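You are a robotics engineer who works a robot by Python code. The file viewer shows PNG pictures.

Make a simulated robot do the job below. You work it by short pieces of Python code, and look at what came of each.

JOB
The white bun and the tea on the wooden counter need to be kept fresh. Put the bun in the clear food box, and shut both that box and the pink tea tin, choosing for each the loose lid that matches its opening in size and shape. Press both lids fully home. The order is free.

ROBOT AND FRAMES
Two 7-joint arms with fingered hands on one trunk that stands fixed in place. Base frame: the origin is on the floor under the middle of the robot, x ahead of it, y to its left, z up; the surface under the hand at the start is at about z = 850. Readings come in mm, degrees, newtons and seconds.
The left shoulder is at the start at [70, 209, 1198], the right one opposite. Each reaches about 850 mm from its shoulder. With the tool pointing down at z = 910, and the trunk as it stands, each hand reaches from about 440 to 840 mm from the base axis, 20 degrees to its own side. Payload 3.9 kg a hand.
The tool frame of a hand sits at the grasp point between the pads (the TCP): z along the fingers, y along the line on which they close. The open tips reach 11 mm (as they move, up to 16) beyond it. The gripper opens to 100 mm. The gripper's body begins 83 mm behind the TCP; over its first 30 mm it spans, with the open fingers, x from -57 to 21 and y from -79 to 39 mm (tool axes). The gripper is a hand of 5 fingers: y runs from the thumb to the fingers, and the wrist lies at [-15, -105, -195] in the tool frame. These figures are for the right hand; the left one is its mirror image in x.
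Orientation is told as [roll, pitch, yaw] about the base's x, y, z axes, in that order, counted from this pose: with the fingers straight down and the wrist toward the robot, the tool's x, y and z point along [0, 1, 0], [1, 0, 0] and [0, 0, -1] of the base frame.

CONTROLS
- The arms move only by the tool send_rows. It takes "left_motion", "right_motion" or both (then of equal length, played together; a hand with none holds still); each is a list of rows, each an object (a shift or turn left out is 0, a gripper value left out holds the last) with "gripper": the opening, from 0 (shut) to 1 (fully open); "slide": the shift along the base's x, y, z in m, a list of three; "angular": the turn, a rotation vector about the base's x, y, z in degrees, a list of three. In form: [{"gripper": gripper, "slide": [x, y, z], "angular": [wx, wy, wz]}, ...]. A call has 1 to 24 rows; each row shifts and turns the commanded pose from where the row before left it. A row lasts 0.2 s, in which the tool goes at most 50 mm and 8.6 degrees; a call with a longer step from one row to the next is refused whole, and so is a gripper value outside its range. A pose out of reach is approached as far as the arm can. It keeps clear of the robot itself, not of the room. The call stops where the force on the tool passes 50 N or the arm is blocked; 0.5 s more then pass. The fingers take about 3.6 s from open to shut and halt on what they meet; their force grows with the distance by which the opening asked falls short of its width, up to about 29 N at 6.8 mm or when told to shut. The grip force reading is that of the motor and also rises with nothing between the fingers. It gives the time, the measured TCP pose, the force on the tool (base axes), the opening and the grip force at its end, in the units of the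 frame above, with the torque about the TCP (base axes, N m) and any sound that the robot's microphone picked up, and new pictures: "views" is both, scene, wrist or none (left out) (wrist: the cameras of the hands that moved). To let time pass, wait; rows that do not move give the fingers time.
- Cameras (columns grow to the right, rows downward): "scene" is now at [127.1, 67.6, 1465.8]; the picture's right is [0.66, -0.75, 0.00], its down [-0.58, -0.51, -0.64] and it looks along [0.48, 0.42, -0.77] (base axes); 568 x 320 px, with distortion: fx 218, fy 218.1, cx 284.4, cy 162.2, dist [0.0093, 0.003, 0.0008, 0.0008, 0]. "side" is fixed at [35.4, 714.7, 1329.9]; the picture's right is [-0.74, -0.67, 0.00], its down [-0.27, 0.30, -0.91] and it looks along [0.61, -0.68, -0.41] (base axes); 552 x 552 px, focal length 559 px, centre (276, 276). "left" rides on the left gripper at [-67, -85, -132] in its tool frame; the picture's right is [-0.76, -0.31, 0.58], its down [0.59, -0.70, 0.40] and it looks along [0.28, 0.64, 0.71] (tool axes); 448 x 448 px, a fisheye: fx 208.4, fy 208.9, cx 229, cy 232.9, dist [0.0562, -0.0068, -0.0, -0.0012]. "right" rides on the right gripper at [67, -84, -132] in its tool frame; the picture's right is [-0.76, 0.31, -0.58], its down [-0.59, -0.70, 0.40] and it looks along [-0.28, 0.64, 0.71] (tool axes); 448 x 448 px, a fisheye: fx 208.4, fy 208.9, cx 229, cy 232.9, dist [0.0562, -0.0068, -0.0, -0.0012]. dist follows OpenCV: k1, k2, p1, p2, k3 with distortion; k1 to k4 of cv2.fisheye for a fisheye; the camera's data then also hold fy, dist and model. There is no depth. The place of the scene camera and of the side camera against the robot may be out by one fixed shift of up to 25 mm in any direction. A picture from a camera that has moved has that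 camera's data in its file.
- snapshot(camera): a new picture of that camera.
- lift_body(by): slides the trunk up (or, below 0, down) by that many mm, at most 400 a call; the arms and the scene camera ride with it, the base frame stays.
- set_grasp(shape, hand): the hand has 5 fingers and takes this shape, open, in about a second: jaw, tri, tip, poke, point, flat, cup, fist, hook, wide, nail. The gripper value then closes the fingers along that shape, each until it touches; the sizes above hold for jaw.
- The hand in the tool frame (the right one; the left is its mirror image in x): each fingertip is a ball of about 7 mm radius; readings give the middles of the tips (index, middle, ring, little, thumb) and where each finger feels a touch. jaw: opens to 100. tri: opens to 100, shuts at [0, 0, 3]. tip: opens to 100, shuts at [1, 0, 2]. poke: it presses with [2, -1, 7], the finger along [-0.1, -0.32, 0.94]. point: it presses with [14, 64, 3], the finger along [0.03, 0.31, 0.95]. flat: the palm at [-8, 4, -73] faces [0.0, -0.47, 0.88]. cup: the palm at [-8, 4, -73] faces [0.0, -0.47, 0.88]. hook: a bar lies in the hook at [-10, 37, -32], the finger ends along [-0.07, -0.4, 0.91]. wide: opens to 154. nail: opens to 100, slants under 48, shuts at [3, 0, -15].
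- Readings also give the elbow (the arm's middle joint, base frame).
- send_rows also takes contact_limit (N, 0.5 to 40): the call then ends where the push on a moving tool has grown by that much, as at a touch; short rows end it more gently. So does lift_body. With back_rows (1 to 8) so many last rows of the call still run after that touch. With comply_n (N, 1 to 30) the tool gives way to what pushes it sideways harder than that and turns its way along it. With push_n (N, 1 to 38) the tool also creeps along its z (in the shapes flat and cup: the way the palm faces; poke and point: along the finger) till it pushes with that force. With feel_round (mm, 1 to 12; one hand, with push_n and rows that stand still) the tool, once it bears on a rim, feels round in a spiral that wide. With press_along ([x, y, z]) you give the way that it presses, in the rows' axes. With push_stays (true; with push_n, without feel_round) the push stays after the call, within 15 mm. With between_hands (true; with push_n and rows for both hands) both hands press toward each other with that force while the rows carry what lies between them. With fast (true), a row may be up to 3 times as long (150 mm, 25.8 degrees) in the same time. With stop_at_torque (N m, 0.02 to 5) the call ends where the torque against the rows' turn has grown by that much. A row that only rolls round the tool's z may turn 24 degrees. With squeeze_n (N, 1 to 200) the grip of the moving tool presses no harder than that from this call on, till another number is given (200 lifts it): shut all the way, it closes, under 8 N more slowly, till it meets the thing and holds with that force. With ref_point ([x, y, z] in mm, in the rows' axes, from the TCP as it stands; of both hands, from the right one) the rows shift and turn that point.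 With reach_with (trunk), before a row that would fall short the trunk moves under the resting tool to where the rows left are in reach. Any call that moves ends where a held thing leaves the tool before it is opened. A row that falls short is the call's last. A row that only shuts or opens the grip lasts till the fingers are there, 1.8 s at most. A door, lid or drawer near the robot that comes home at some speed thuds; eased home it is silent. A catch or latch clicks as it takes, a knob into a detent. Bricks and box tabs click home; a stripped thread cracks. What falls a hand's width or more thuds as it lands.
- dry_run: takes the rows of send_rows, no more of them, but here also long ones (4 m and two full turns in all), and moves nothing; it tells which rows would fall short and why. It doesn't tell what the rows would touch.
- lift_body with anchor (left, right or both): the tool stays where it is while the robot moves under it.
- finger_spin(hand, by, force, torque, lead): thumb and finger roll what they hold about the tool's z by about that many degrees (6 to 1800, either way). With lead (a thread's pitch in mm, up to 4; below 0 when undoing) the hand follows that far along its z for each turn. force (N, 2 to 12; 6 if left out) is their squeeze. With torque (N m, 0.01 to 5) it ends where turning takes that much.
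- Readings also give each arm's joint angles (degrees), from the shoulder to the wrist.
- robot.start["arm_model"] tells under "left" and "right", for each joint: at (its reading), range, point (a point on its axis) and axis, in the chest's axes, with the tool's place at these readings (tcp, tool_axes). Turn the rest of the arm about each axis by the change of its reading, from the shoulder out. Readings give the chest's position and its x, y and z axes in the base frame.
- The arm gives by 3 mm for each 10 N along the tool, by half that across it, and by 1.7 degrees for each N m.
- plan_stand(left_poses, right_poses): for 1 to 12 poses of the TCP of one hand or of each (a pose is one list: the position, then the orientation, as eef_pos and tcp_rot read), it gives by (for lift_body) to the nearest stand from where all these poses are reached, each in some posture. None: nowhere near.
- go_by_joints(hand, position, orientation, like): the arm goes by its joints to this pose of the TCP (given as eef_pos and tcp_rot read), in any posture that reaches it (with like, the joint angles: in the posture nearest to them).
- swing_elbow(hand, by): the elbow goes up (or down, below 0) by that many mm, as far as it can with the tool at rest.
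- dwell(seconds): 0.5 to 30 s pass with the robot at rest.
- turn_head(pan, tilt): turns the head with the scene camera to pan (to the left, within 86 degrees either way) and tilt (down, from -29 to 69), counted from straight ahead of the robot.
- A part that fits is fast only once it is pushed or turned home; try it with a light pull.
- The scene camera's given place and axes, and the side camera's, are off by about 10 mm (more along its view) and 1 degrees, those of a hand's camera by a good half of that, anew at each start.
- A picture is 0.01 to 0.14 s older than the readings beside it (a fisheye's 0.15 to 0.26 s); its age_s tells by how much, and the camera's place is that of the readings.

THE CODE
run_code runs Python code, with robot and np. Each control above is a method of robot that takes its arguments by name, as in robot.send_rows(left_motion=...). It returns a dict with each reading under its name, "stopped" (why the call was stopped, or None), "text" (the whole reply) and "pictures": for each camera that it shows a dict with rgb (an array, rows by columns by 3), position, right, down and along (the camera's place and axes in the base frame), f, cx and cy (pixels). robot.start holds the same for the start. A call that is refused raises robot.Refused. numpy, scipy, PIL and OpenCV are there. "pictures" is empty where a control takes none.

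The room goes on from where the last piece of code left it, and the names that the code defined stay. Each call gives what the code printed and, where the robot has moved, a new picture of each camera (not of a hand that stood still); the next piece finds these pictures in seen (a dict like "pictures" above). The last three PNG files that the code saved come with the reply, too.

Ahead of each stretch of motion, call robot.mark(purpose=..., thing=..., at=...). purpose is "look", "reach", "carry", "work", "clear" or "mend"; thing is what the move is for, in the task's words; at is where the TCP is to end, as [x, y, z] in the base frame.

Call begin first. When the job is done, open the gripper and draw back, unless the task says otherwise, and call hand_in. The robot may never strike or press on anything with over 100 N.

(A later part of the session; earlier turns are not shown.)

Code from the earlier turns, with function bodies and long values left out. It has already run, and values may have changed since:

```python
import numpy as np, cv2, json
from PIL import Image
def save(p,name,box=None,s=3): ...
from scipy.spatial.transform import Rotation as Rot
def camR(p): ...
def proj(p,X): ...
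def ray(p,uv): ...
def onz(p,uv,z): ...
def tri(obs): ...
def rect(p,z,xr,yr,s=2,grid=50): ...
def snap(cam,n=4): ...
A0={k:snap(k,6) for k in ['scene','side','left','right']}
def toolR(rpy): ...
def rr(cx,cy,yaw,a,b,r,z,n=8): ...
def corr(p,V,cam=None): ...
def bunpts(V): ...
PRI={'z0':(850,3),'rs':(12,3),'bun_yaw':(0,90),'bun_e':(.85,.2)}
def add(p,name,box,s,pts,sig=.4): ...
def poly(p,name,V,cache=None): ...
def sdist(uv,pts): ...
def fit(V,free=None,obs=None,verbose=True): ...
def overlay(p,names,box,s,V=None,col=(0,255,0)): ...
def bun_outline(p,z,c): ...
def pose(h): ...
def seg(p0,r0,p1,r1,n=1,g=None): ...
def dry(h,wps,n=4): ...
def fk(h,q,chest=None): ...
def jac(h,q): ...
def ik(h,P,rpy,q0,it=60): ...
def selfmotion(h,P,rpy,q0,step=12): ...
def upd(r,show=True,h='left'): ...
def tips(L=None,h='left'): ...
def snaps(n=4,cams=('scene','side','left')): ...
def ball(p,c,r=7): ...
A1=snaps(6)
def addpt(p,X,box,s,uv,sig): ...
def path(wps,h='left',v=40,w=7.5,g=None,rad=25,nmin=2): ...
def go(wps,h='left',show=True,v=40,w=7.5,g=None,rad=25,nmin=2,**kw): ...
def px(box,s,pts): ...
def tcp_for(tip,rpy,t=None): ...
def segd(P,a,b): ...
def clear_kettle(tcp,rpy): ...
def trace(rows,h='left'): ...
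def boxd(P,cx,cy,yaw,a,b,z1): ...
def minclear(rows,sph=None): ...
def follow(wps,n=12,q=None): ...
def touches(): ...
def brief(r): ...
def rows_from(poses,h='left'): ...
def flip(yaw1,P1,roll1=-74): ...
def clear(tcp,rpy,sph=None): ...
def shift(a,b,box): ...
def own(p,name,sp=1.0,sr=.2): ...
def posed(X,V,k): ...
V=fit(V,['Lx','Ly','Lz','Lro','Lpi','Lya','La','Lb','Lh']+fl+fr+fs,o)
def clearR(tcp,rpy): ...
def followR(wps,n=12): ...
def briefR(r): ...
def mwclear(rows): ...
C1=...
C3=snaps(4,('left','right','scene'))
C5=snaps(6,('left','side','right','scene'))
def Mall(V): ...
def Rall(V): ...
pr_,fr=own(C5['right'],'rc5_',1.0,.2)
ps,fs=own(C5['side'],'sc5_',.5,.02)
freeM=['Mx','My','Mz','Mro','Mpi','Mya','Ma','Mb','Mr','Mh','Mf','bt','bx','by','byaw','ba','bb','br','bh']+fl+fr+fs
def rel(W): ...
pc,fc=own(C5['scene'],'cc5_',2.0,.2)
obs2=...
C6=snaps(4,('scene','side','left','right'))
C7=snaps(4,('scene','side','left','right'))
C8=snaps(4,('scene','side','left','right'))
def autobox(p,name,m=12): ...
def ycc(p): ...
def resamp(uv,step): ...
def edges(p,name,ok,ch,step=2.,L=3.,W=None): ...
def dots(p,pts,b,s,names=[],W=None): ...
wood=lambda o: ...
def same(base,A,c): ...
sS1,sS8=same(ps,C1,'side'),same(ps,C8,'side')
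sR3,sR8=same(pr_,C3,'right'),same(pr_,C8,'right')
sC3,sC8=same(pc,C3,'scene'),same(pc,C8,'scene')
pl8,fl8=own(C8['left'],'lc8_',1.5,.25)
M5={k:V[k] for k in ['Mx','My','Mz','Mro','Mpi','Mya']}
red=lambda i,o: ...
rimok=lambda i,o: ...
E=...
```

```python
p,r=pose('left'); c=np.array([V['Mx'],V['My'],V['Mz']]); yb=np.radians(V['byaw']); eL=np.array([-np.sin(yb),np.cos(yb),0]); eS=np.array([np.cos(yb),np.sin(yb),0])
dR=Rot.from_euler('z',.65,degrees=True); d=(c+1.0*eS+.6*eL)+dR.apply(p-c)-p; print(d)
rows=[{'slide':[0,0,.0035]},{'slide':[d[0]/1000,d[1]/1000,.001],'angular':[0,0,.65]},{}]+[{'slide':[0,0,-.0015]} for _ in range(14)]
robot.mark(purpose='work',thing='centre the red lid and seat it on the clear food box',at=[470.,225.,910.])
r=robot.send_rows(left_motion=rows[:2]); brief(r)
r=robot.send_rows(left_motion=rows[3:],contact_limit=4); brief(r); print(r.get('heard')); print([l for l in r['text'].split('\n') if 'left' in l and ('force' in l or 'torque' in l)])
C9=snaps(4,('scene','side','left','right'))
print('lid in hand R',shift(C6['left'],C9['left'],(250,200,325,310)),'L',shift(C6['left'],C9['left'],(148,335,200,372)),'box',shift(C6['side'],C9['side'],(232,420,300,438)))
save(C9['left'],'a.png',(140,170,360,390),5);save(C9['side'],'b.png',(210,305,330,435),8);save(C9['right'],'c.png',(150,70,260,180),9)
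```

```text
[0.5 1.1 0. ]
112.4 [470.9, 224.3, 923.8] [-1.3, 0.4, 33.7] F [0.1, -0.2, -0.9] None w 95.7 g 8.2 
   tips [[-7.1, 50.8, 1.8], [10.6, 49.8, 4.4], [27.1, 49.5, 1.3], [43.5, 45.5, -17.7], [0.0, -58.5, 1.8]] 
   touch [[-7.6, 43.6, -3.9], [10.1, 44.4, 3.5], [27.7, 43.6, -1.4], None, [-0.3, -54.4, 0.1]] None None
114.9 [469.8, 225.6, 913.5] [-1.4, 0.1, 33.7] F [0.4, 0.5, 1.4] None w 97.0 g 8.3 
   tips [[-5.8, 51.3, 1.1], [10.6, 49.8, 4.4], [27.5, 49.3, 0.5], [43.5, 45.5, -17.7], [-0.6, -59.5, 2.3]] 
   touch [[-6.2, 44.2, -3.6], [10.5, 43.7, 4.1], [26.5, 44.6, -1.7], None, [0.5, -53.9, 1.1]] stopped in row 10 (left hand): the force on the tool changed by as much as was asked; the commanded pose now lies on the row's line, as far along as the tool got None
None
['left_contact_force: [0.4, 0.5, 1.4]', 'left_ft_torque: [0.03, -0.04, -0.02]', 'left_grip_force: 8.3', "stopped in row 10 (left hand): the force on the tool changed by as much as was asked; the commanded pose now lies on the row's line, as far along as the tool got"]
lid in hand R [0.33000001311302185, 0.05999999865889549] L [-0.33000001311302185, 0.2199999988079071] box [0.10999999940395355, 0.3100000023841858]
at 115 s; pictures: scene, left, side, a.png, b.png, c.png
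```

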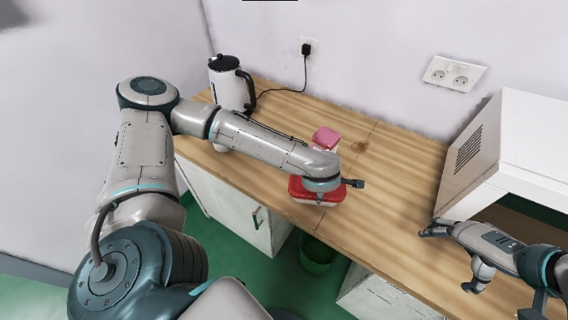

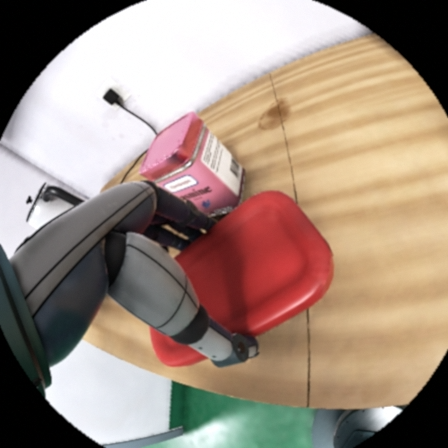

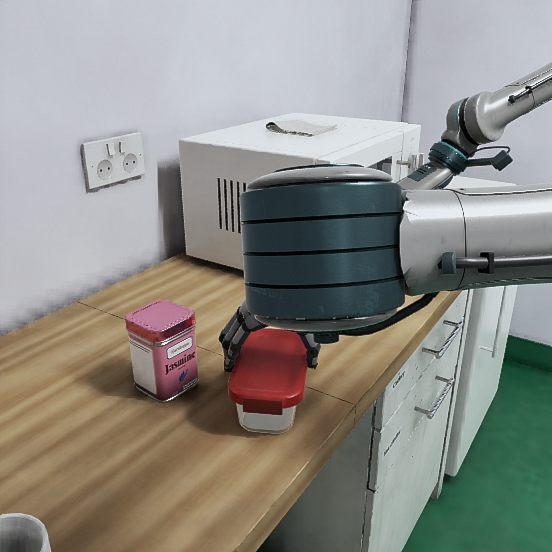

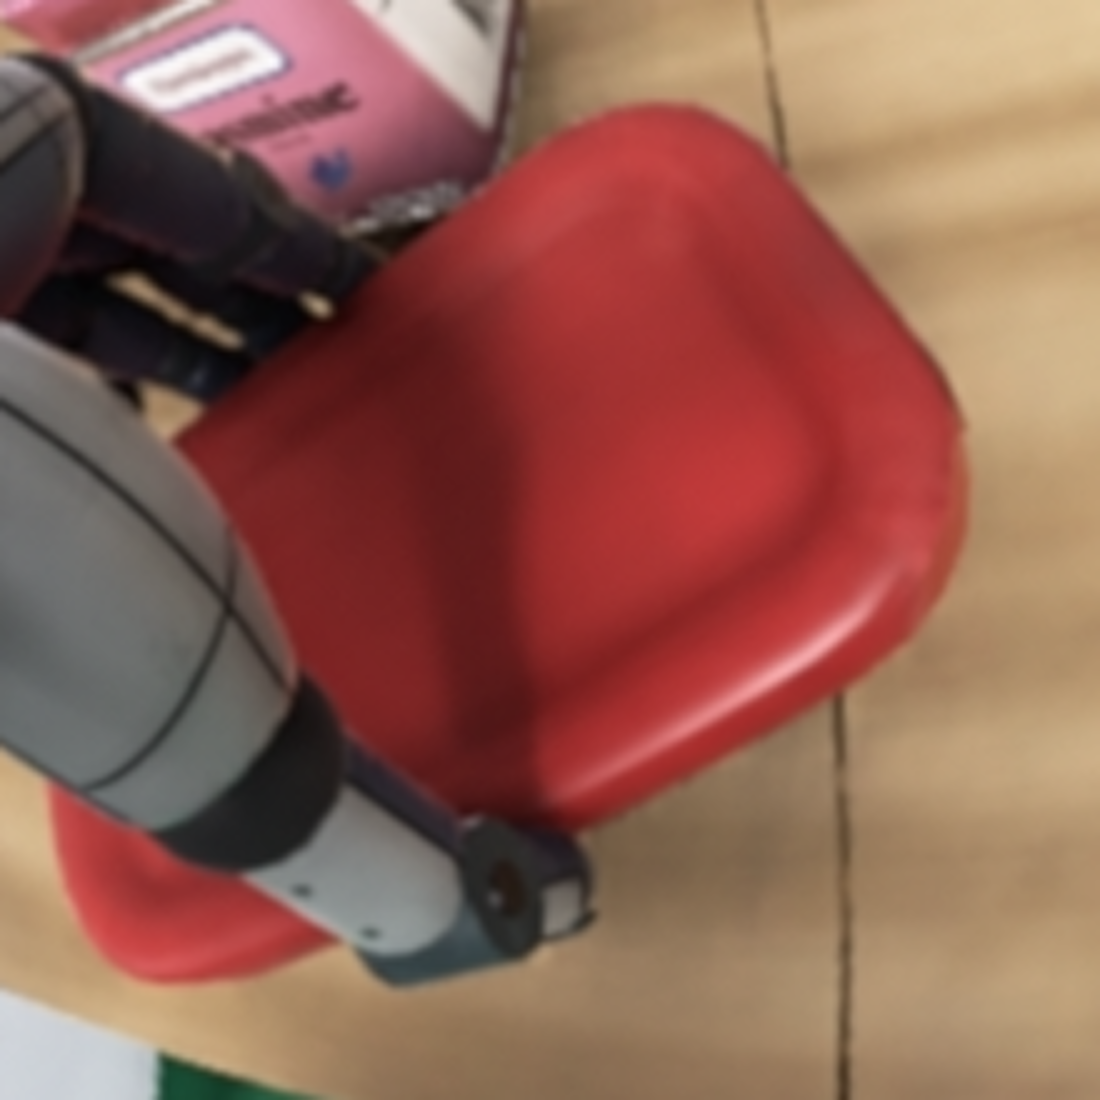

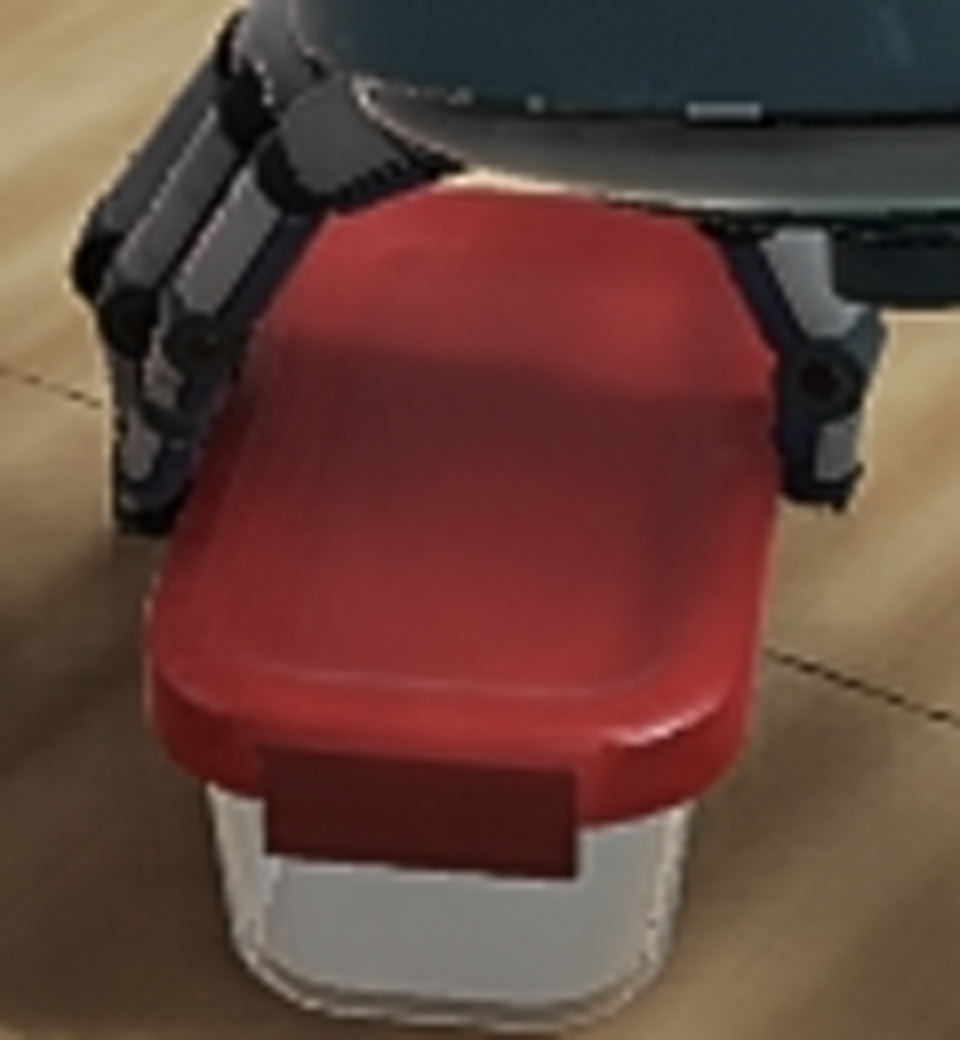

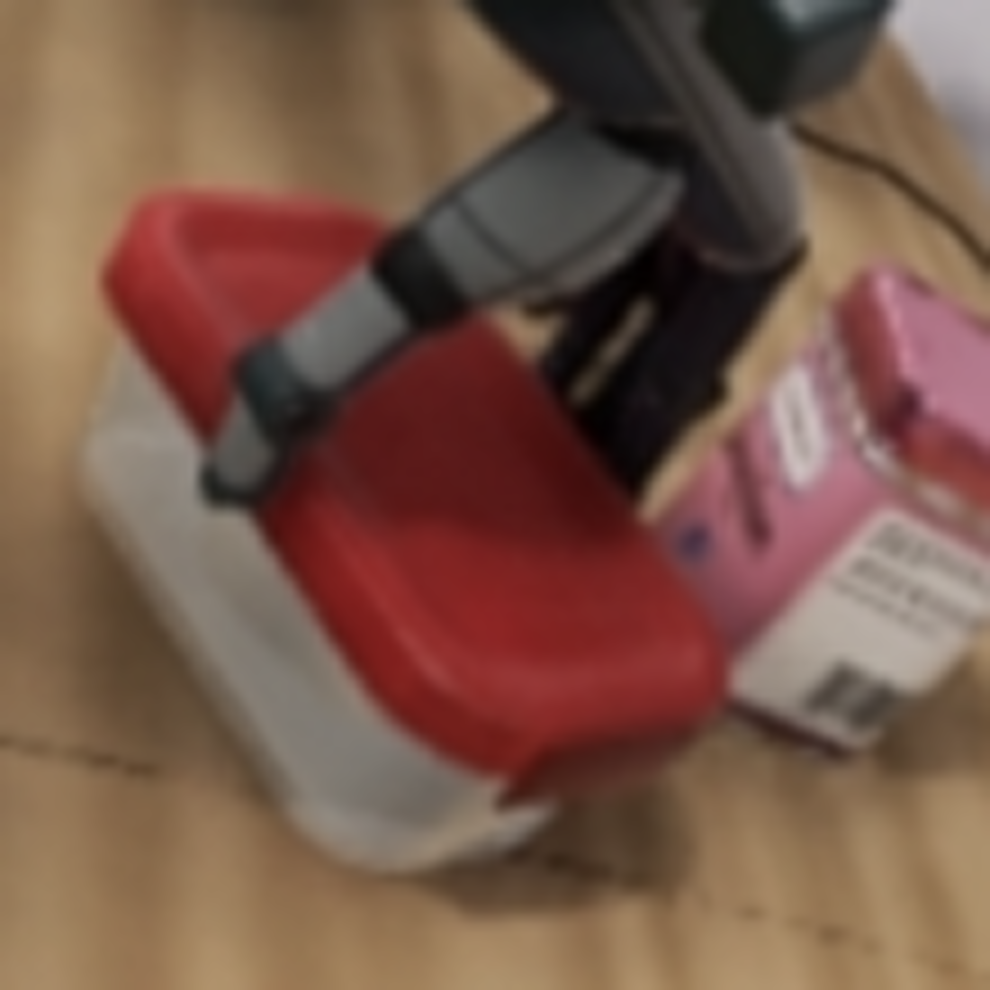

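```python
robot.mark(purpose='work',thing='press the red lid home on the clear food box',at=[470.,225.5,909.])
r=robot.send_rows(left_motion=[{'gripper':.53},{}]+[{'slide':[0,0,-.001]} for _ in range(14)],squeeze_n=20,contact_limit=22); brief(r); print(r.get('heard')); print([l for l in r['text'].split('\n') if ('left' in l and ('force' in l or 'torque' in l)) or 'heard' in l])
C10=snaps(4,('side','left','right'))
print('lid in hand R',shift(C9['left'],C10['left'],(250,200,325,310)),'L',shift(C9['left'],C10['left'],(148,335,200,372)),'box',shift(C9['side'],C10['side'],(232,420,300,438)),'tab',shift(C9['side'],C10['side'],(238,394,286,418)))
save(C10['left'],'a.png',(140,170,360,390),5);save(C10['side'],'b.png',(210,305,330,435),8);save(C10['right'],'c.png',(150,70,260,180),9)
```

```text
118.4 [471.6, 225.6, 911.3] [-1.7, 0.0, 33.8] F [-1.9, 2.5, 22.2] None w 94.1 g 19.5 
   tips [[-5.3, 50.2, 2.4], [10.3, 49.2, 4.0], [27.0, 48.8, 0.0], [42.6, 45.4, -15.6], [0.7, -57.9, 2.2]] 
   touch [[-5.8, 44.5, -6.4], [10.4, 44.2, 3.8], [28.9, 44.1, -2.2], None, [0.6, -54.1, 0.5]] None snap
snap
['left_contact_force: [-1.9, 2.5, 22.2]', 'left_ft_torque: [-0.02, 0.03, 0.04]', 'left_grip_force: 19.5', 'heard: snap']
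lid in hand R [-1.1399999856948853, 0.6100000143051147] L [-1.4299999475479126, -0.07000000029802322] box [-0.07000000029802322, -0.05000000074505806] tab [-0.6000000238418579, 0.7099999785423279]
at 118 s; pictures: scene, left, side, a.png, b.png, c.png
```

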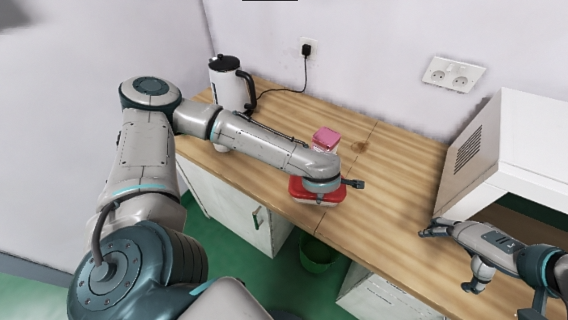

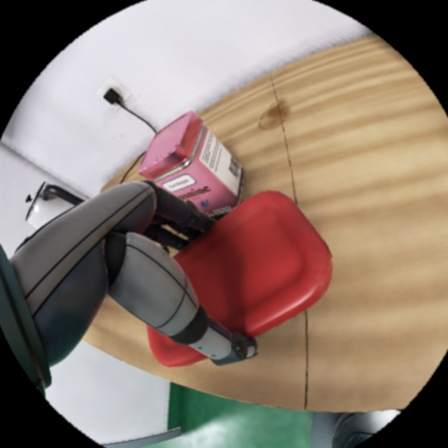

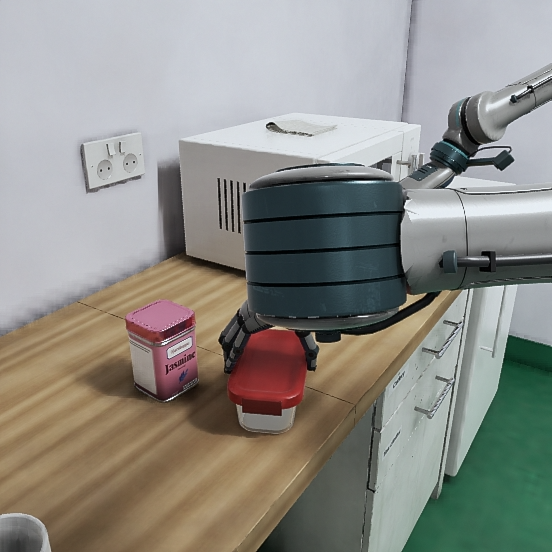

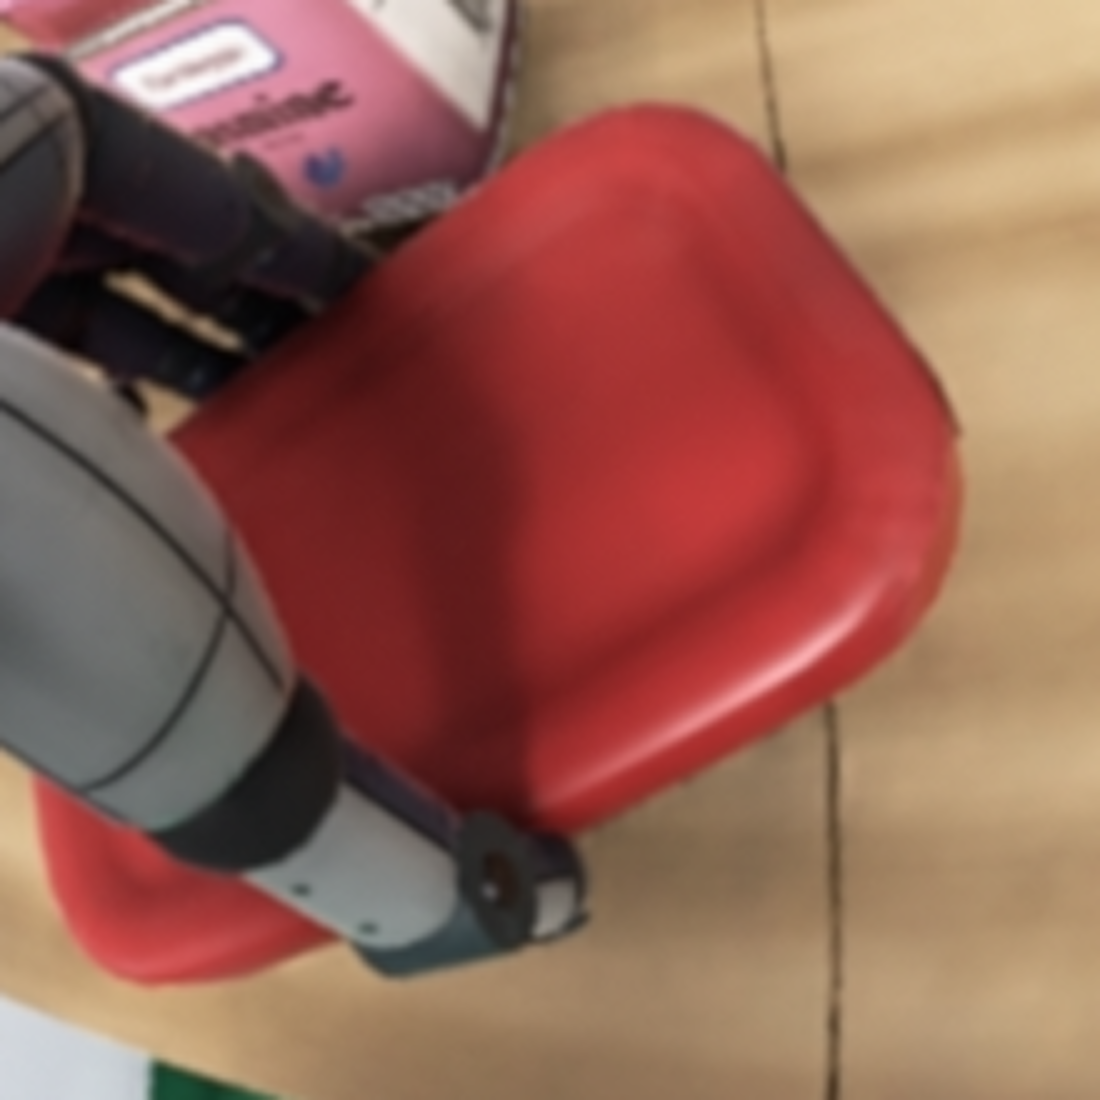

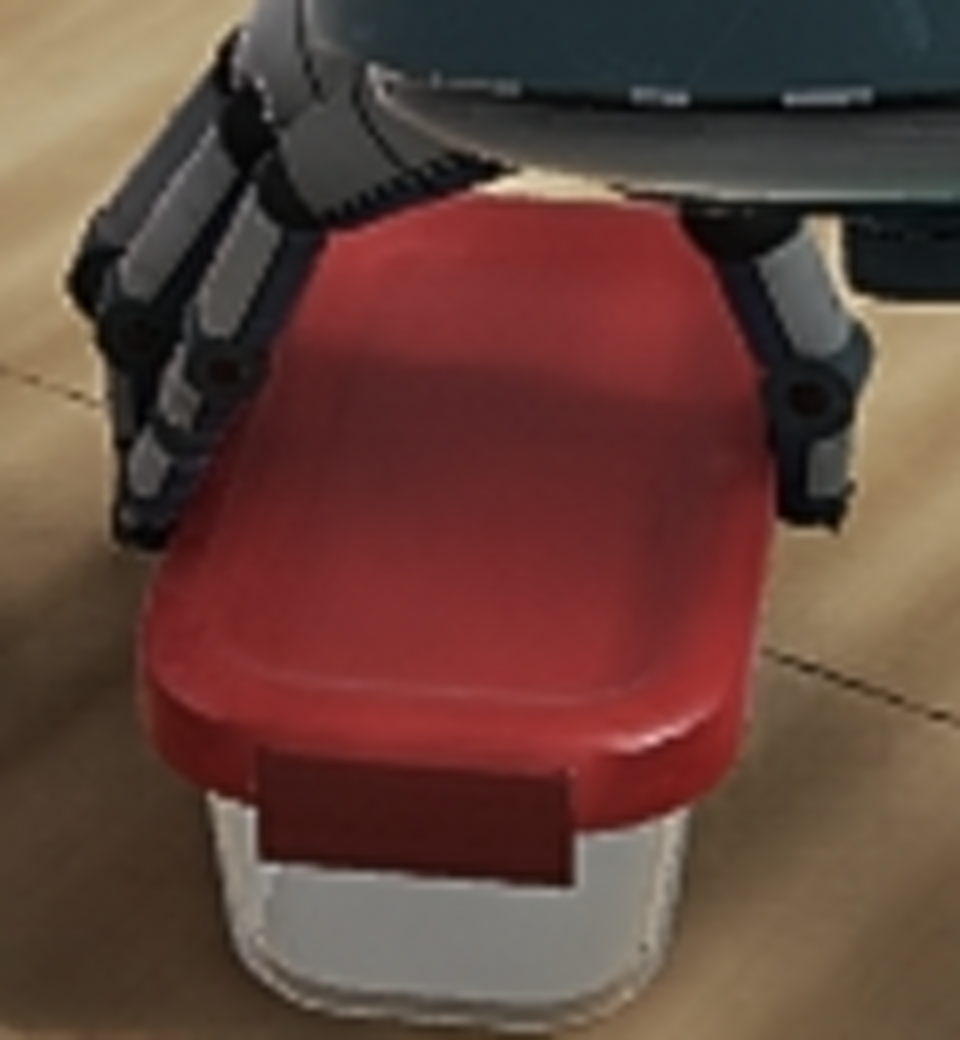

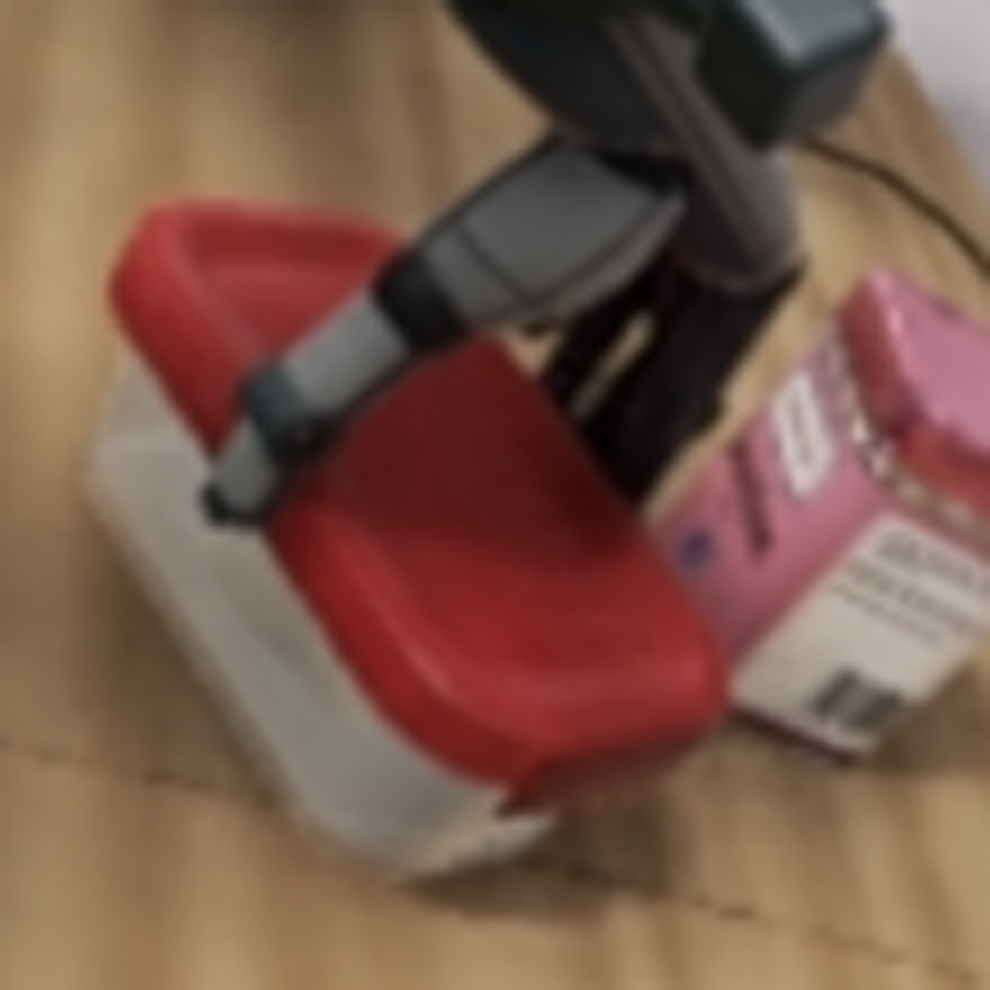

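```python
robot.mark(purpose='work',thing='light pull to check the red lid on the box',at=[470.,225.5,915.])
r=robot.send_rows(left_motion=[{'slide':[0,0,.003]} for _ in range(4)]+[{'slide':[0,0,.002]},{'slide':[0,0,.0015]},{},{},{}],squeeze_n=12); brief(r); print(r.get('heard'))
C11=snaps(4,('side','right'))
print('box',shift(C10['side'],C11['side'],(232,422,300,438)),'tab',shift(C10['side'],C11['side'],(238,394,286,418)))
Image.fromarray(np.hstack([overlay(A['side'],['b_bot'],(220,340,320,440),7) for A in (C10,C11)])).save('a.png')
Image.fromarray(np.hstack([overlay(A['right'],[],(150,80,250,180),7) for A in (C9,C11)])).save('b.png')
```

```text
120.3 [471.5, 225.3, 915.2] [-1.2, 0.4, 33.7] F [-0.3, -0.5, -1.4] [0.14, -0.22, -0.83] w 94.0 g 12.0 
   tips [[-5.3, 50.2, 2.4], [10.3, 49.2, 4.0], [27.0, 48.8, 0.0], [42.6, 45.4, -15.6], [0.2, -58.9, 2.0]] 
   touch [[-6.8, 43.3, -3.9], [11.2, 44.5, 2.5], [27.2, 43.7, -2.5], None, [0.0, -54.3, 1.0]] None None
None
box [0.8399999737739563, 0.12999999523162842] tab [-0.10000000149011612, -2.9600000381469727]
at 120 s; pictures: scene, left, side, a.png, b.png
```

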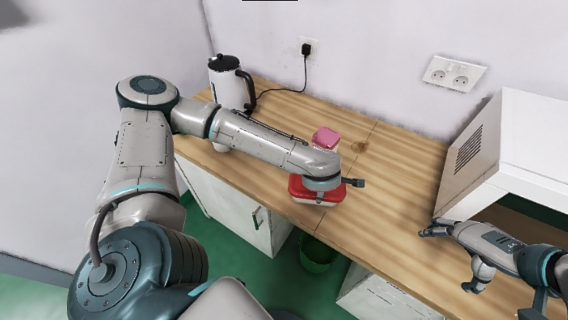

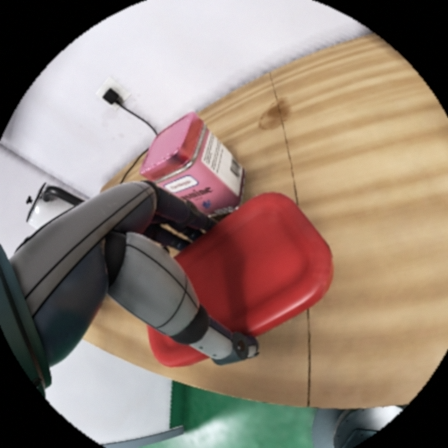

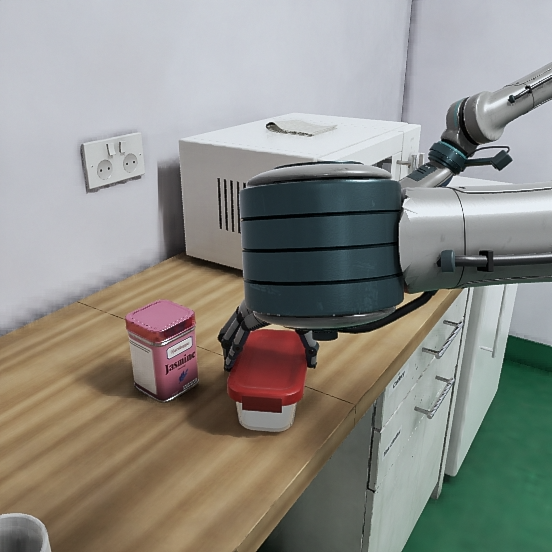

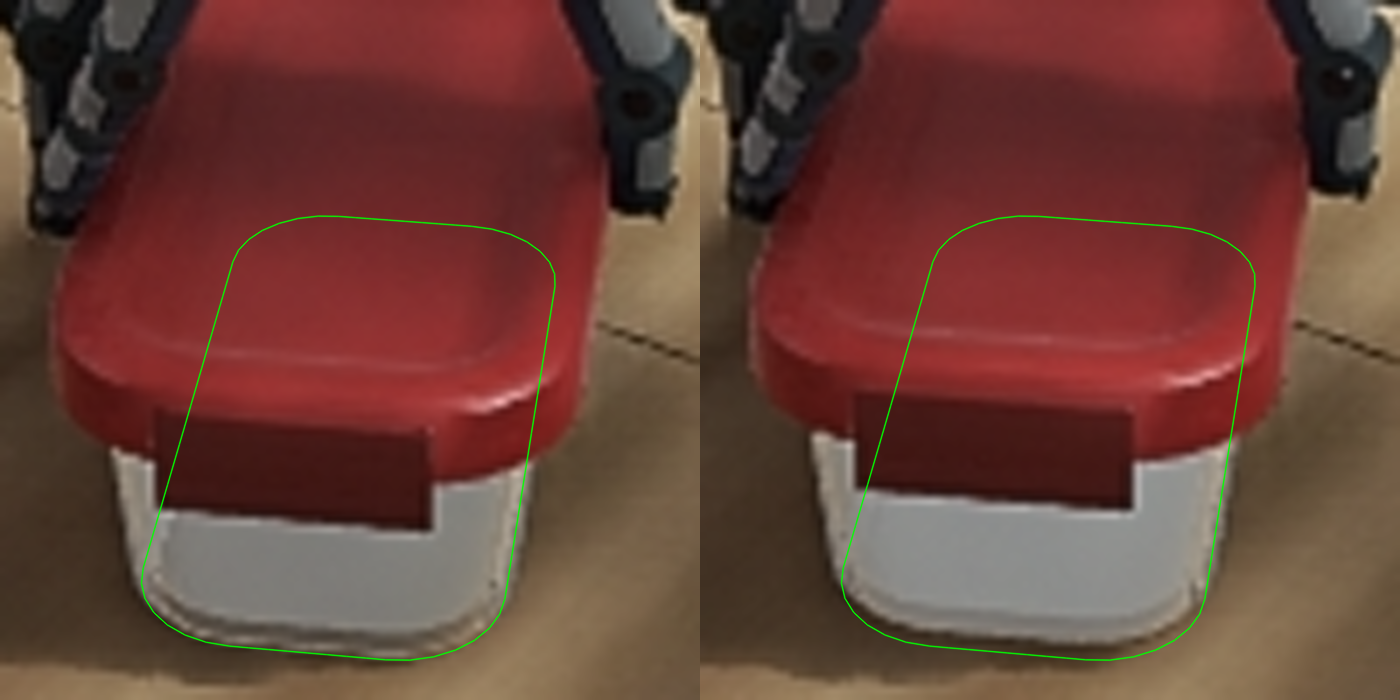

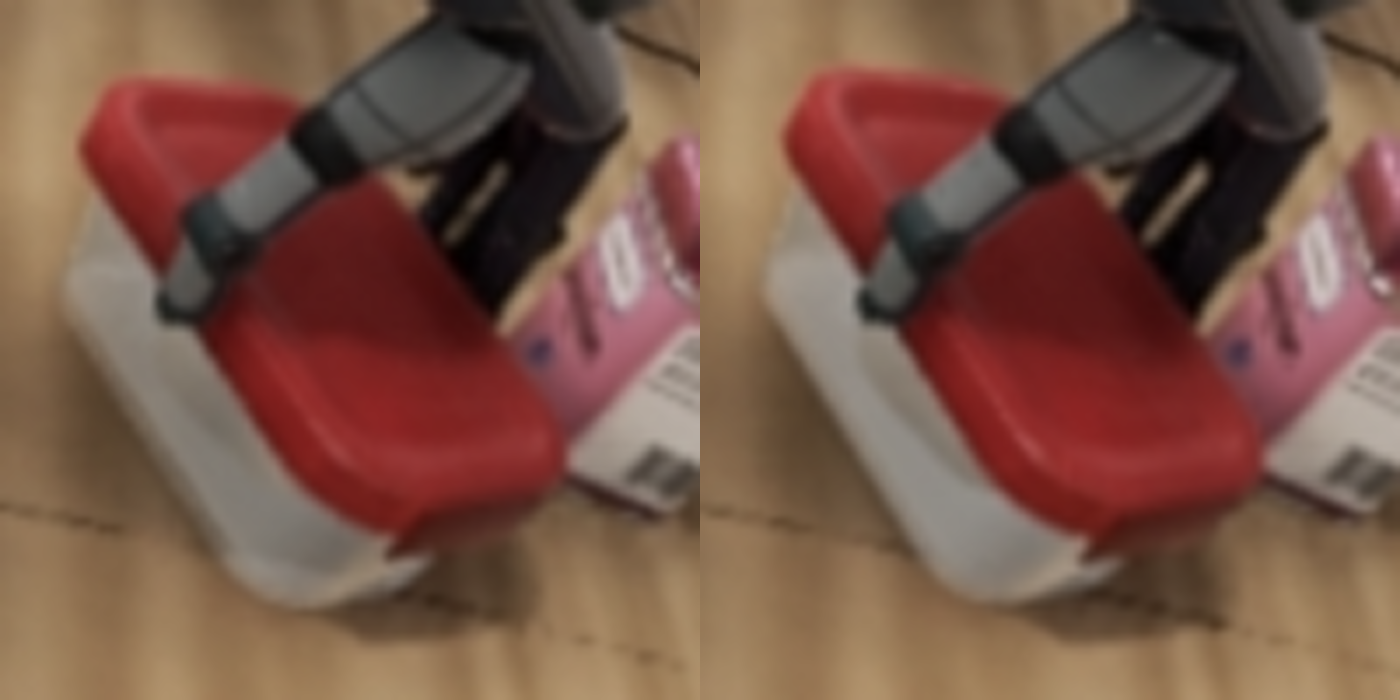

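```python
print([ (j['range']) for j in robot.start['arm_model']['left']['joints']] if 'joints' in robot.start['arm_model']['left'] else robot.start['arm_model']['left'].keys())
wps=[([474,228,950],[0,-2,34]),([490,290,1050],[0,-25,34])]
print(dry('left',wps))
```

```text
dict_keys(['at', 'range', 'point', 'axis', 'slides', 'tcp', 'tool_axes'])
every row is in reach
left fingertips at the last pose, as now bent (base frame): [[531.0, 311.0, 1069.0], [521.0, 325.0, 1067.0], [511.0, 337.0, 1071.0], [493.0, 345.0, 1083.0], [445.0, 260.0, 1023.0]]
None
at 120 s; pictures: scene, side
```

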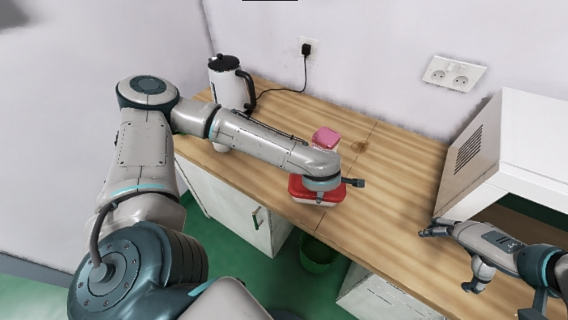

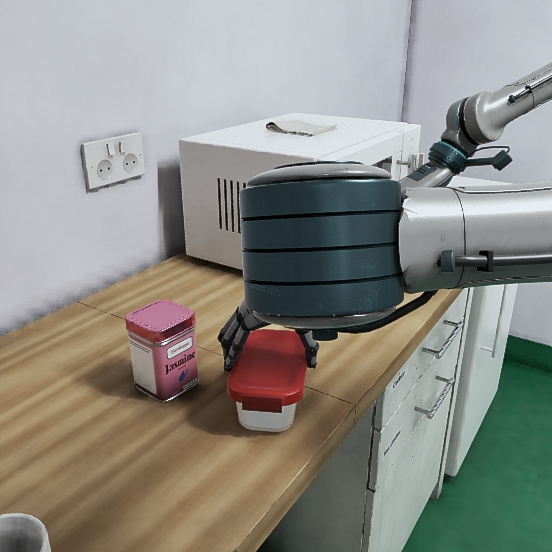

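```python
dry('left',[([472,226,960],[0,0,34]),([485,285,1070],[0,-10,34])])
robot.mark(purpose='carry',thing='set the shut food box back on the counter',at=[471.,225.5,911.])
r=robot.send_rows(left_motion=[{'slide':[0,0,-.0015]} for _ in range(3)],contact_limit=4); brief(r)
robot.mark(purpose='clear',thing='let go of the shut food box',at=[485.,285.,1070.])
r=robot.send_rows(left_motion=[{'gripper':.8}]); brief(r); print(r.get('heard'))
```

```text
every row is in reach
left fingertips at the last pose, as now bent (base frame): [[528.0, 308.0, 1077.0], [518.0, 322.0, 1074.0], [509.0, 335.0, 1078.0], [494.0, 344.0, 1093.0], [436.0, 253.0, 1058.0]]
121.9 [470.9, 225.3, 914.3] [-1.2, 0.3, 33.7] F [0.2, 0.9, 0.9] None w 96.0 g 11.6 
   tips [[-6.1, 50.9, 1.4], [10.3, 49.2, 4.0], [26.7, 49.7, -0.3], [42.6, 45.4, -15.6], [1.0, -58.5, 2.0]] 
   touch [[-5.8, 43.9, -5.5], [11.1, 43.4, 2.3], [26.4, 43.7, -2.6], None, [1.1, -53.2, 1.0]] stopped in row 3 (left hand): the force on the tool changed by as much as was asked; the commanded pose now lies on the row's line, as far along as the tool got None
123.1 [471.0, 225.4, 913.8] [-1.2, 0.4, 33.7] F [-0.8, -0.4, 0.6] [0.0, -0.12, -0.08] w 123.2 g 0.0 
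   tips [[-5.4, 66.6, -7.1], [11.1, 68.4, -2.7], [26.1, 69.2, -6.9], [43.3, 63.9, -28.0], [0.3, -70.9, -4.1]] 
   touch None None None
None
at 123 s; pictures: scene, left, side
```

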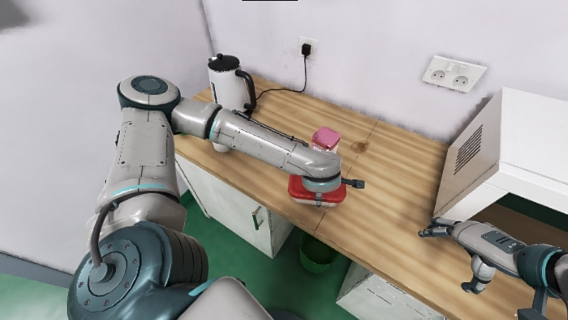

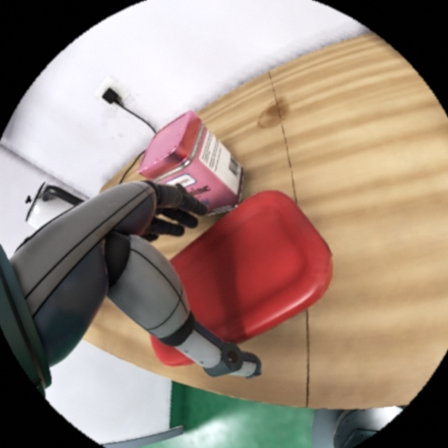

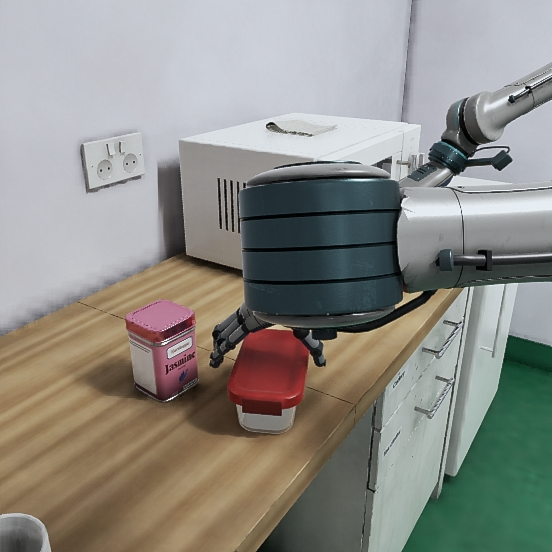

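```python
robot.mark(purpose='clear',thing='draw back from the shut food box',at=[480.,285.,1085.])
rows=path([([471,226,975],[0,0,34]),([480,285,1085],[0,-14,34])],g=.8)
print(robot.dry_run(left_motion=rows)['text'])
r=robot.send_rows(left_motion=rows); brief(r); print(r.get('heard'))
C12=snaps(4,('scene','side','left','right'))
save(C12['side'],'a.png',(100,280,340,450),5); save(C12['right'],'b.png',(140,60,290,200),7)
Image.fromarray(np.hstack([overlay(A['side'],[],(0,0,552,552),1.3) for A in (A0,C12)])).save('c.png')
```

```text
every row is in reach
left fingertips at the last pose, as now bent (base frame): [[536.0, 316.0, 1106.0], [528.0, 331.0, 1103.0], [519.0, 344.0, 1107.0], [501.0, 352.0, 1126.0], [423.0, 246.0, 1069.0]]
124.9 [478.4, 284.7, 1083.9] [-0.4, -13.7, 34.0] F [-0.2, -0.3, -0.2] None w 123.2 g 0.0 
   tips [[-5.4, 66.6, -7.1], [11.1, 68.4, -2.7], [26.1, 69.2, -6.9], [44.3, 64.5, -28.3], [0.7, -69.4, -2.7]] 
   touch None None None
None
at 125 s; pictures: scene, left, side, a.png, b.png, c.png
```

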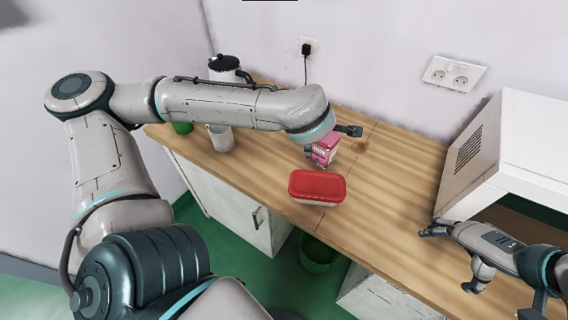

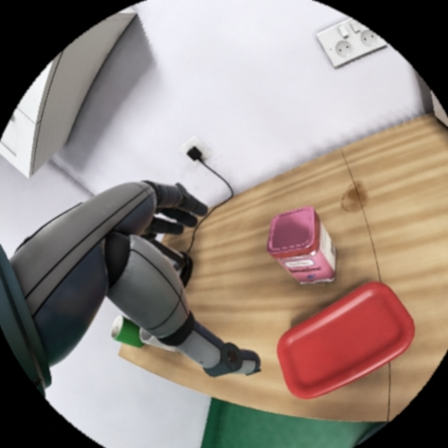

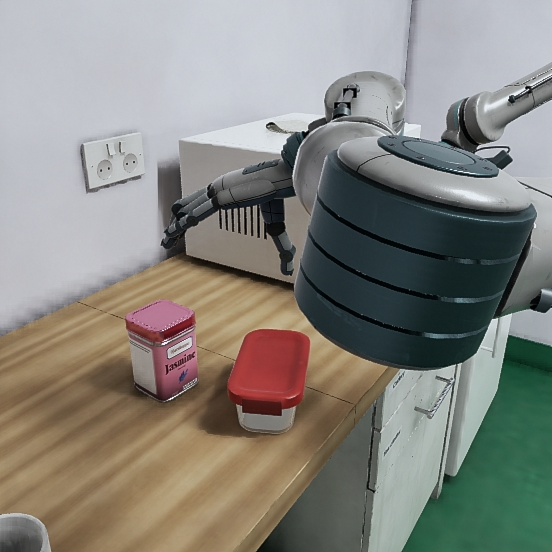

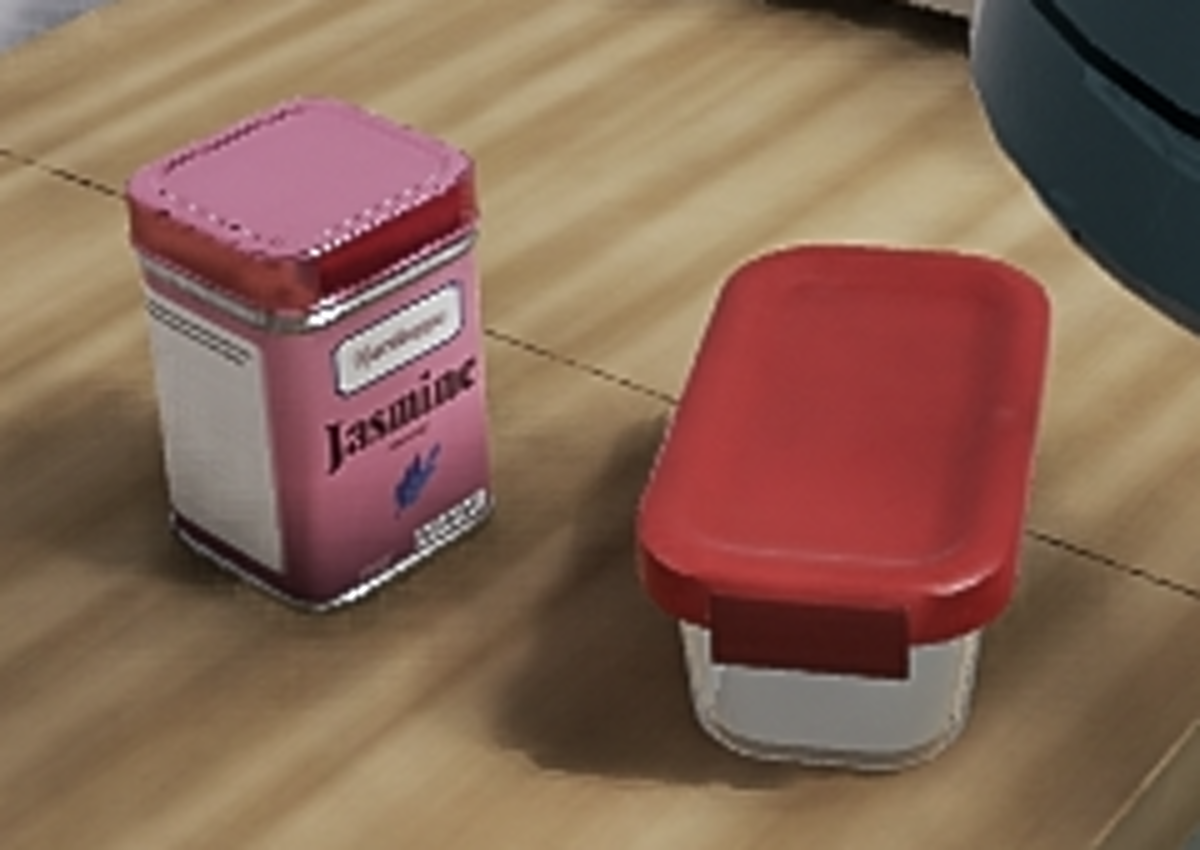

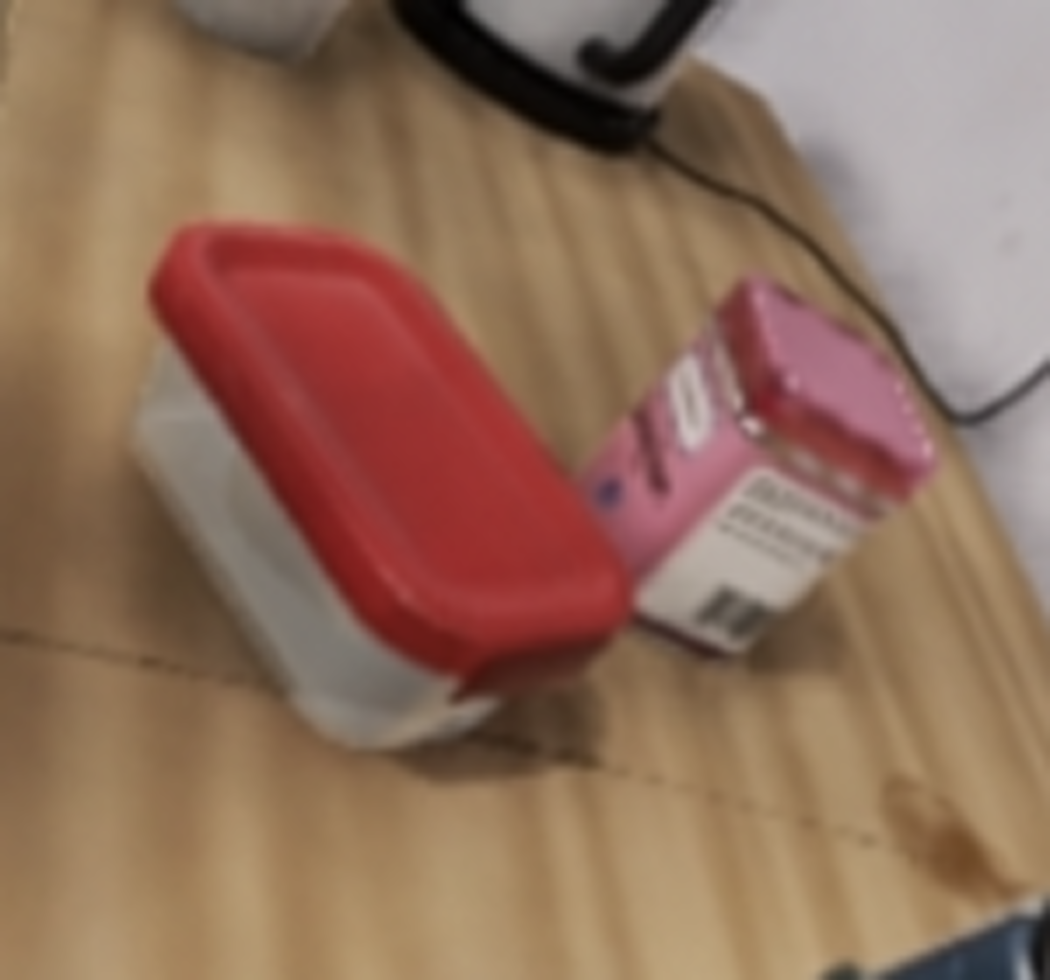

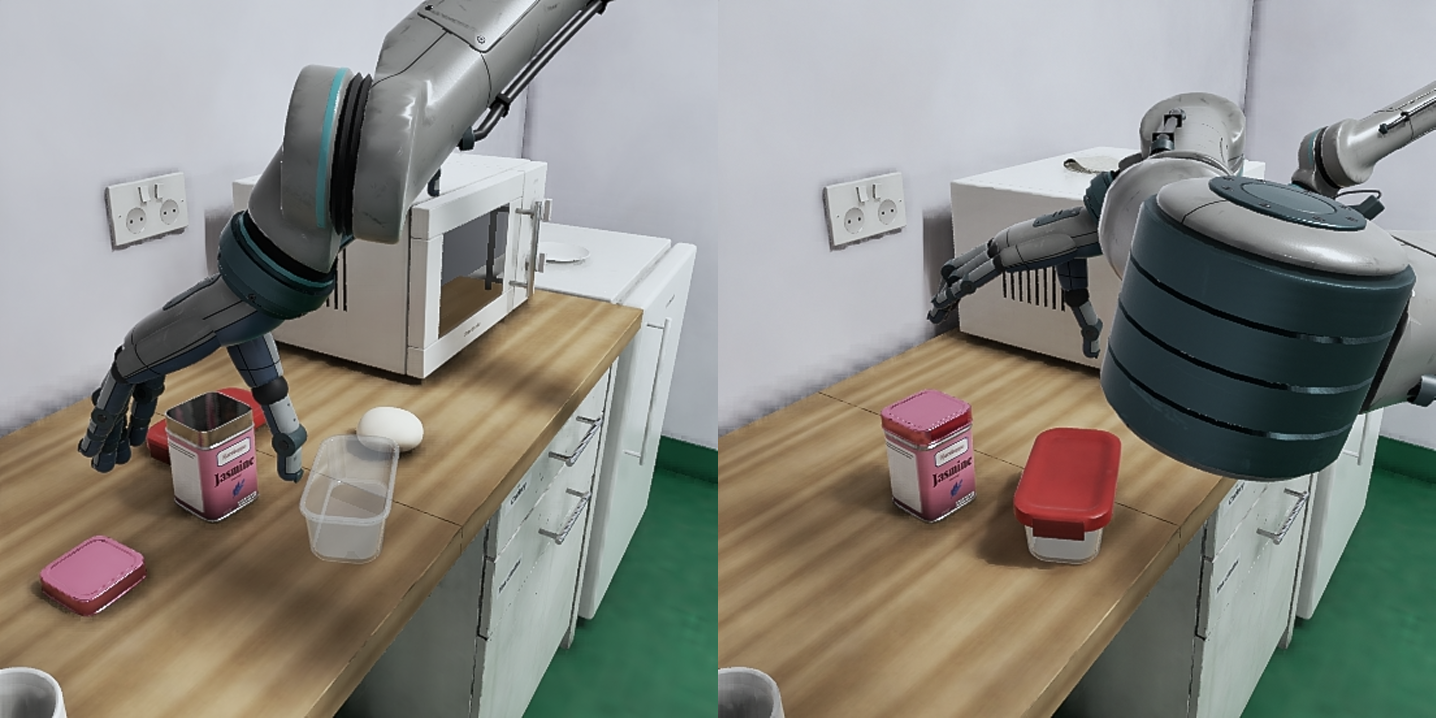

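```python
sS=same(ps,C12,'side'); pR,fR=own(C12['right'],'rcz_',1.,.2); pL,fL=own(C12['left'],'lcz_',1.5,.25); pC,fC=own(C12['scene'],'ccz_',2.,.2)
V.update(Mx=V['bx'],My=V['by'],Mz=900.,Mro=0.,Mpi=0.,Mya=34.5)
red2=lambda i,o:i[2]>28 and i[2]-o[2]>18
for it in range(2):
    ob=[(q,'H_M',edges(q,'H_M',red2,np.array([0,0,1]),L=4),.4) for q in (sS,pR,pL,pC)]
    W=fit(V,['Mx','My','Mz','Mro','Mpi','Mya']+fR+fL+fC,ob,verbose=False); V.update(W)
rel(W)
print('mug',shift(A0['side'],C12['side'],(0,505,60,552)),'tin',shift(C1['side'],C12['side'],(130,345,200,405)))
Image.fromarray(np.hstack([overlay(A['scene'],[],(130,30,380,230),3) for A in (A1,C12)])).save('a.png')
```

```text
lid-box xy [-1.5  0.9] short -0.73 long 1.56 dz -5.31 dyaw -0.54 ro,pi -0.32 -0.0
mug [-0.3700000047683716, -0.4399999976158142] tin [0.009999999776482582, 0.009999999776482582]
at 125 s; pictures: a.png
```

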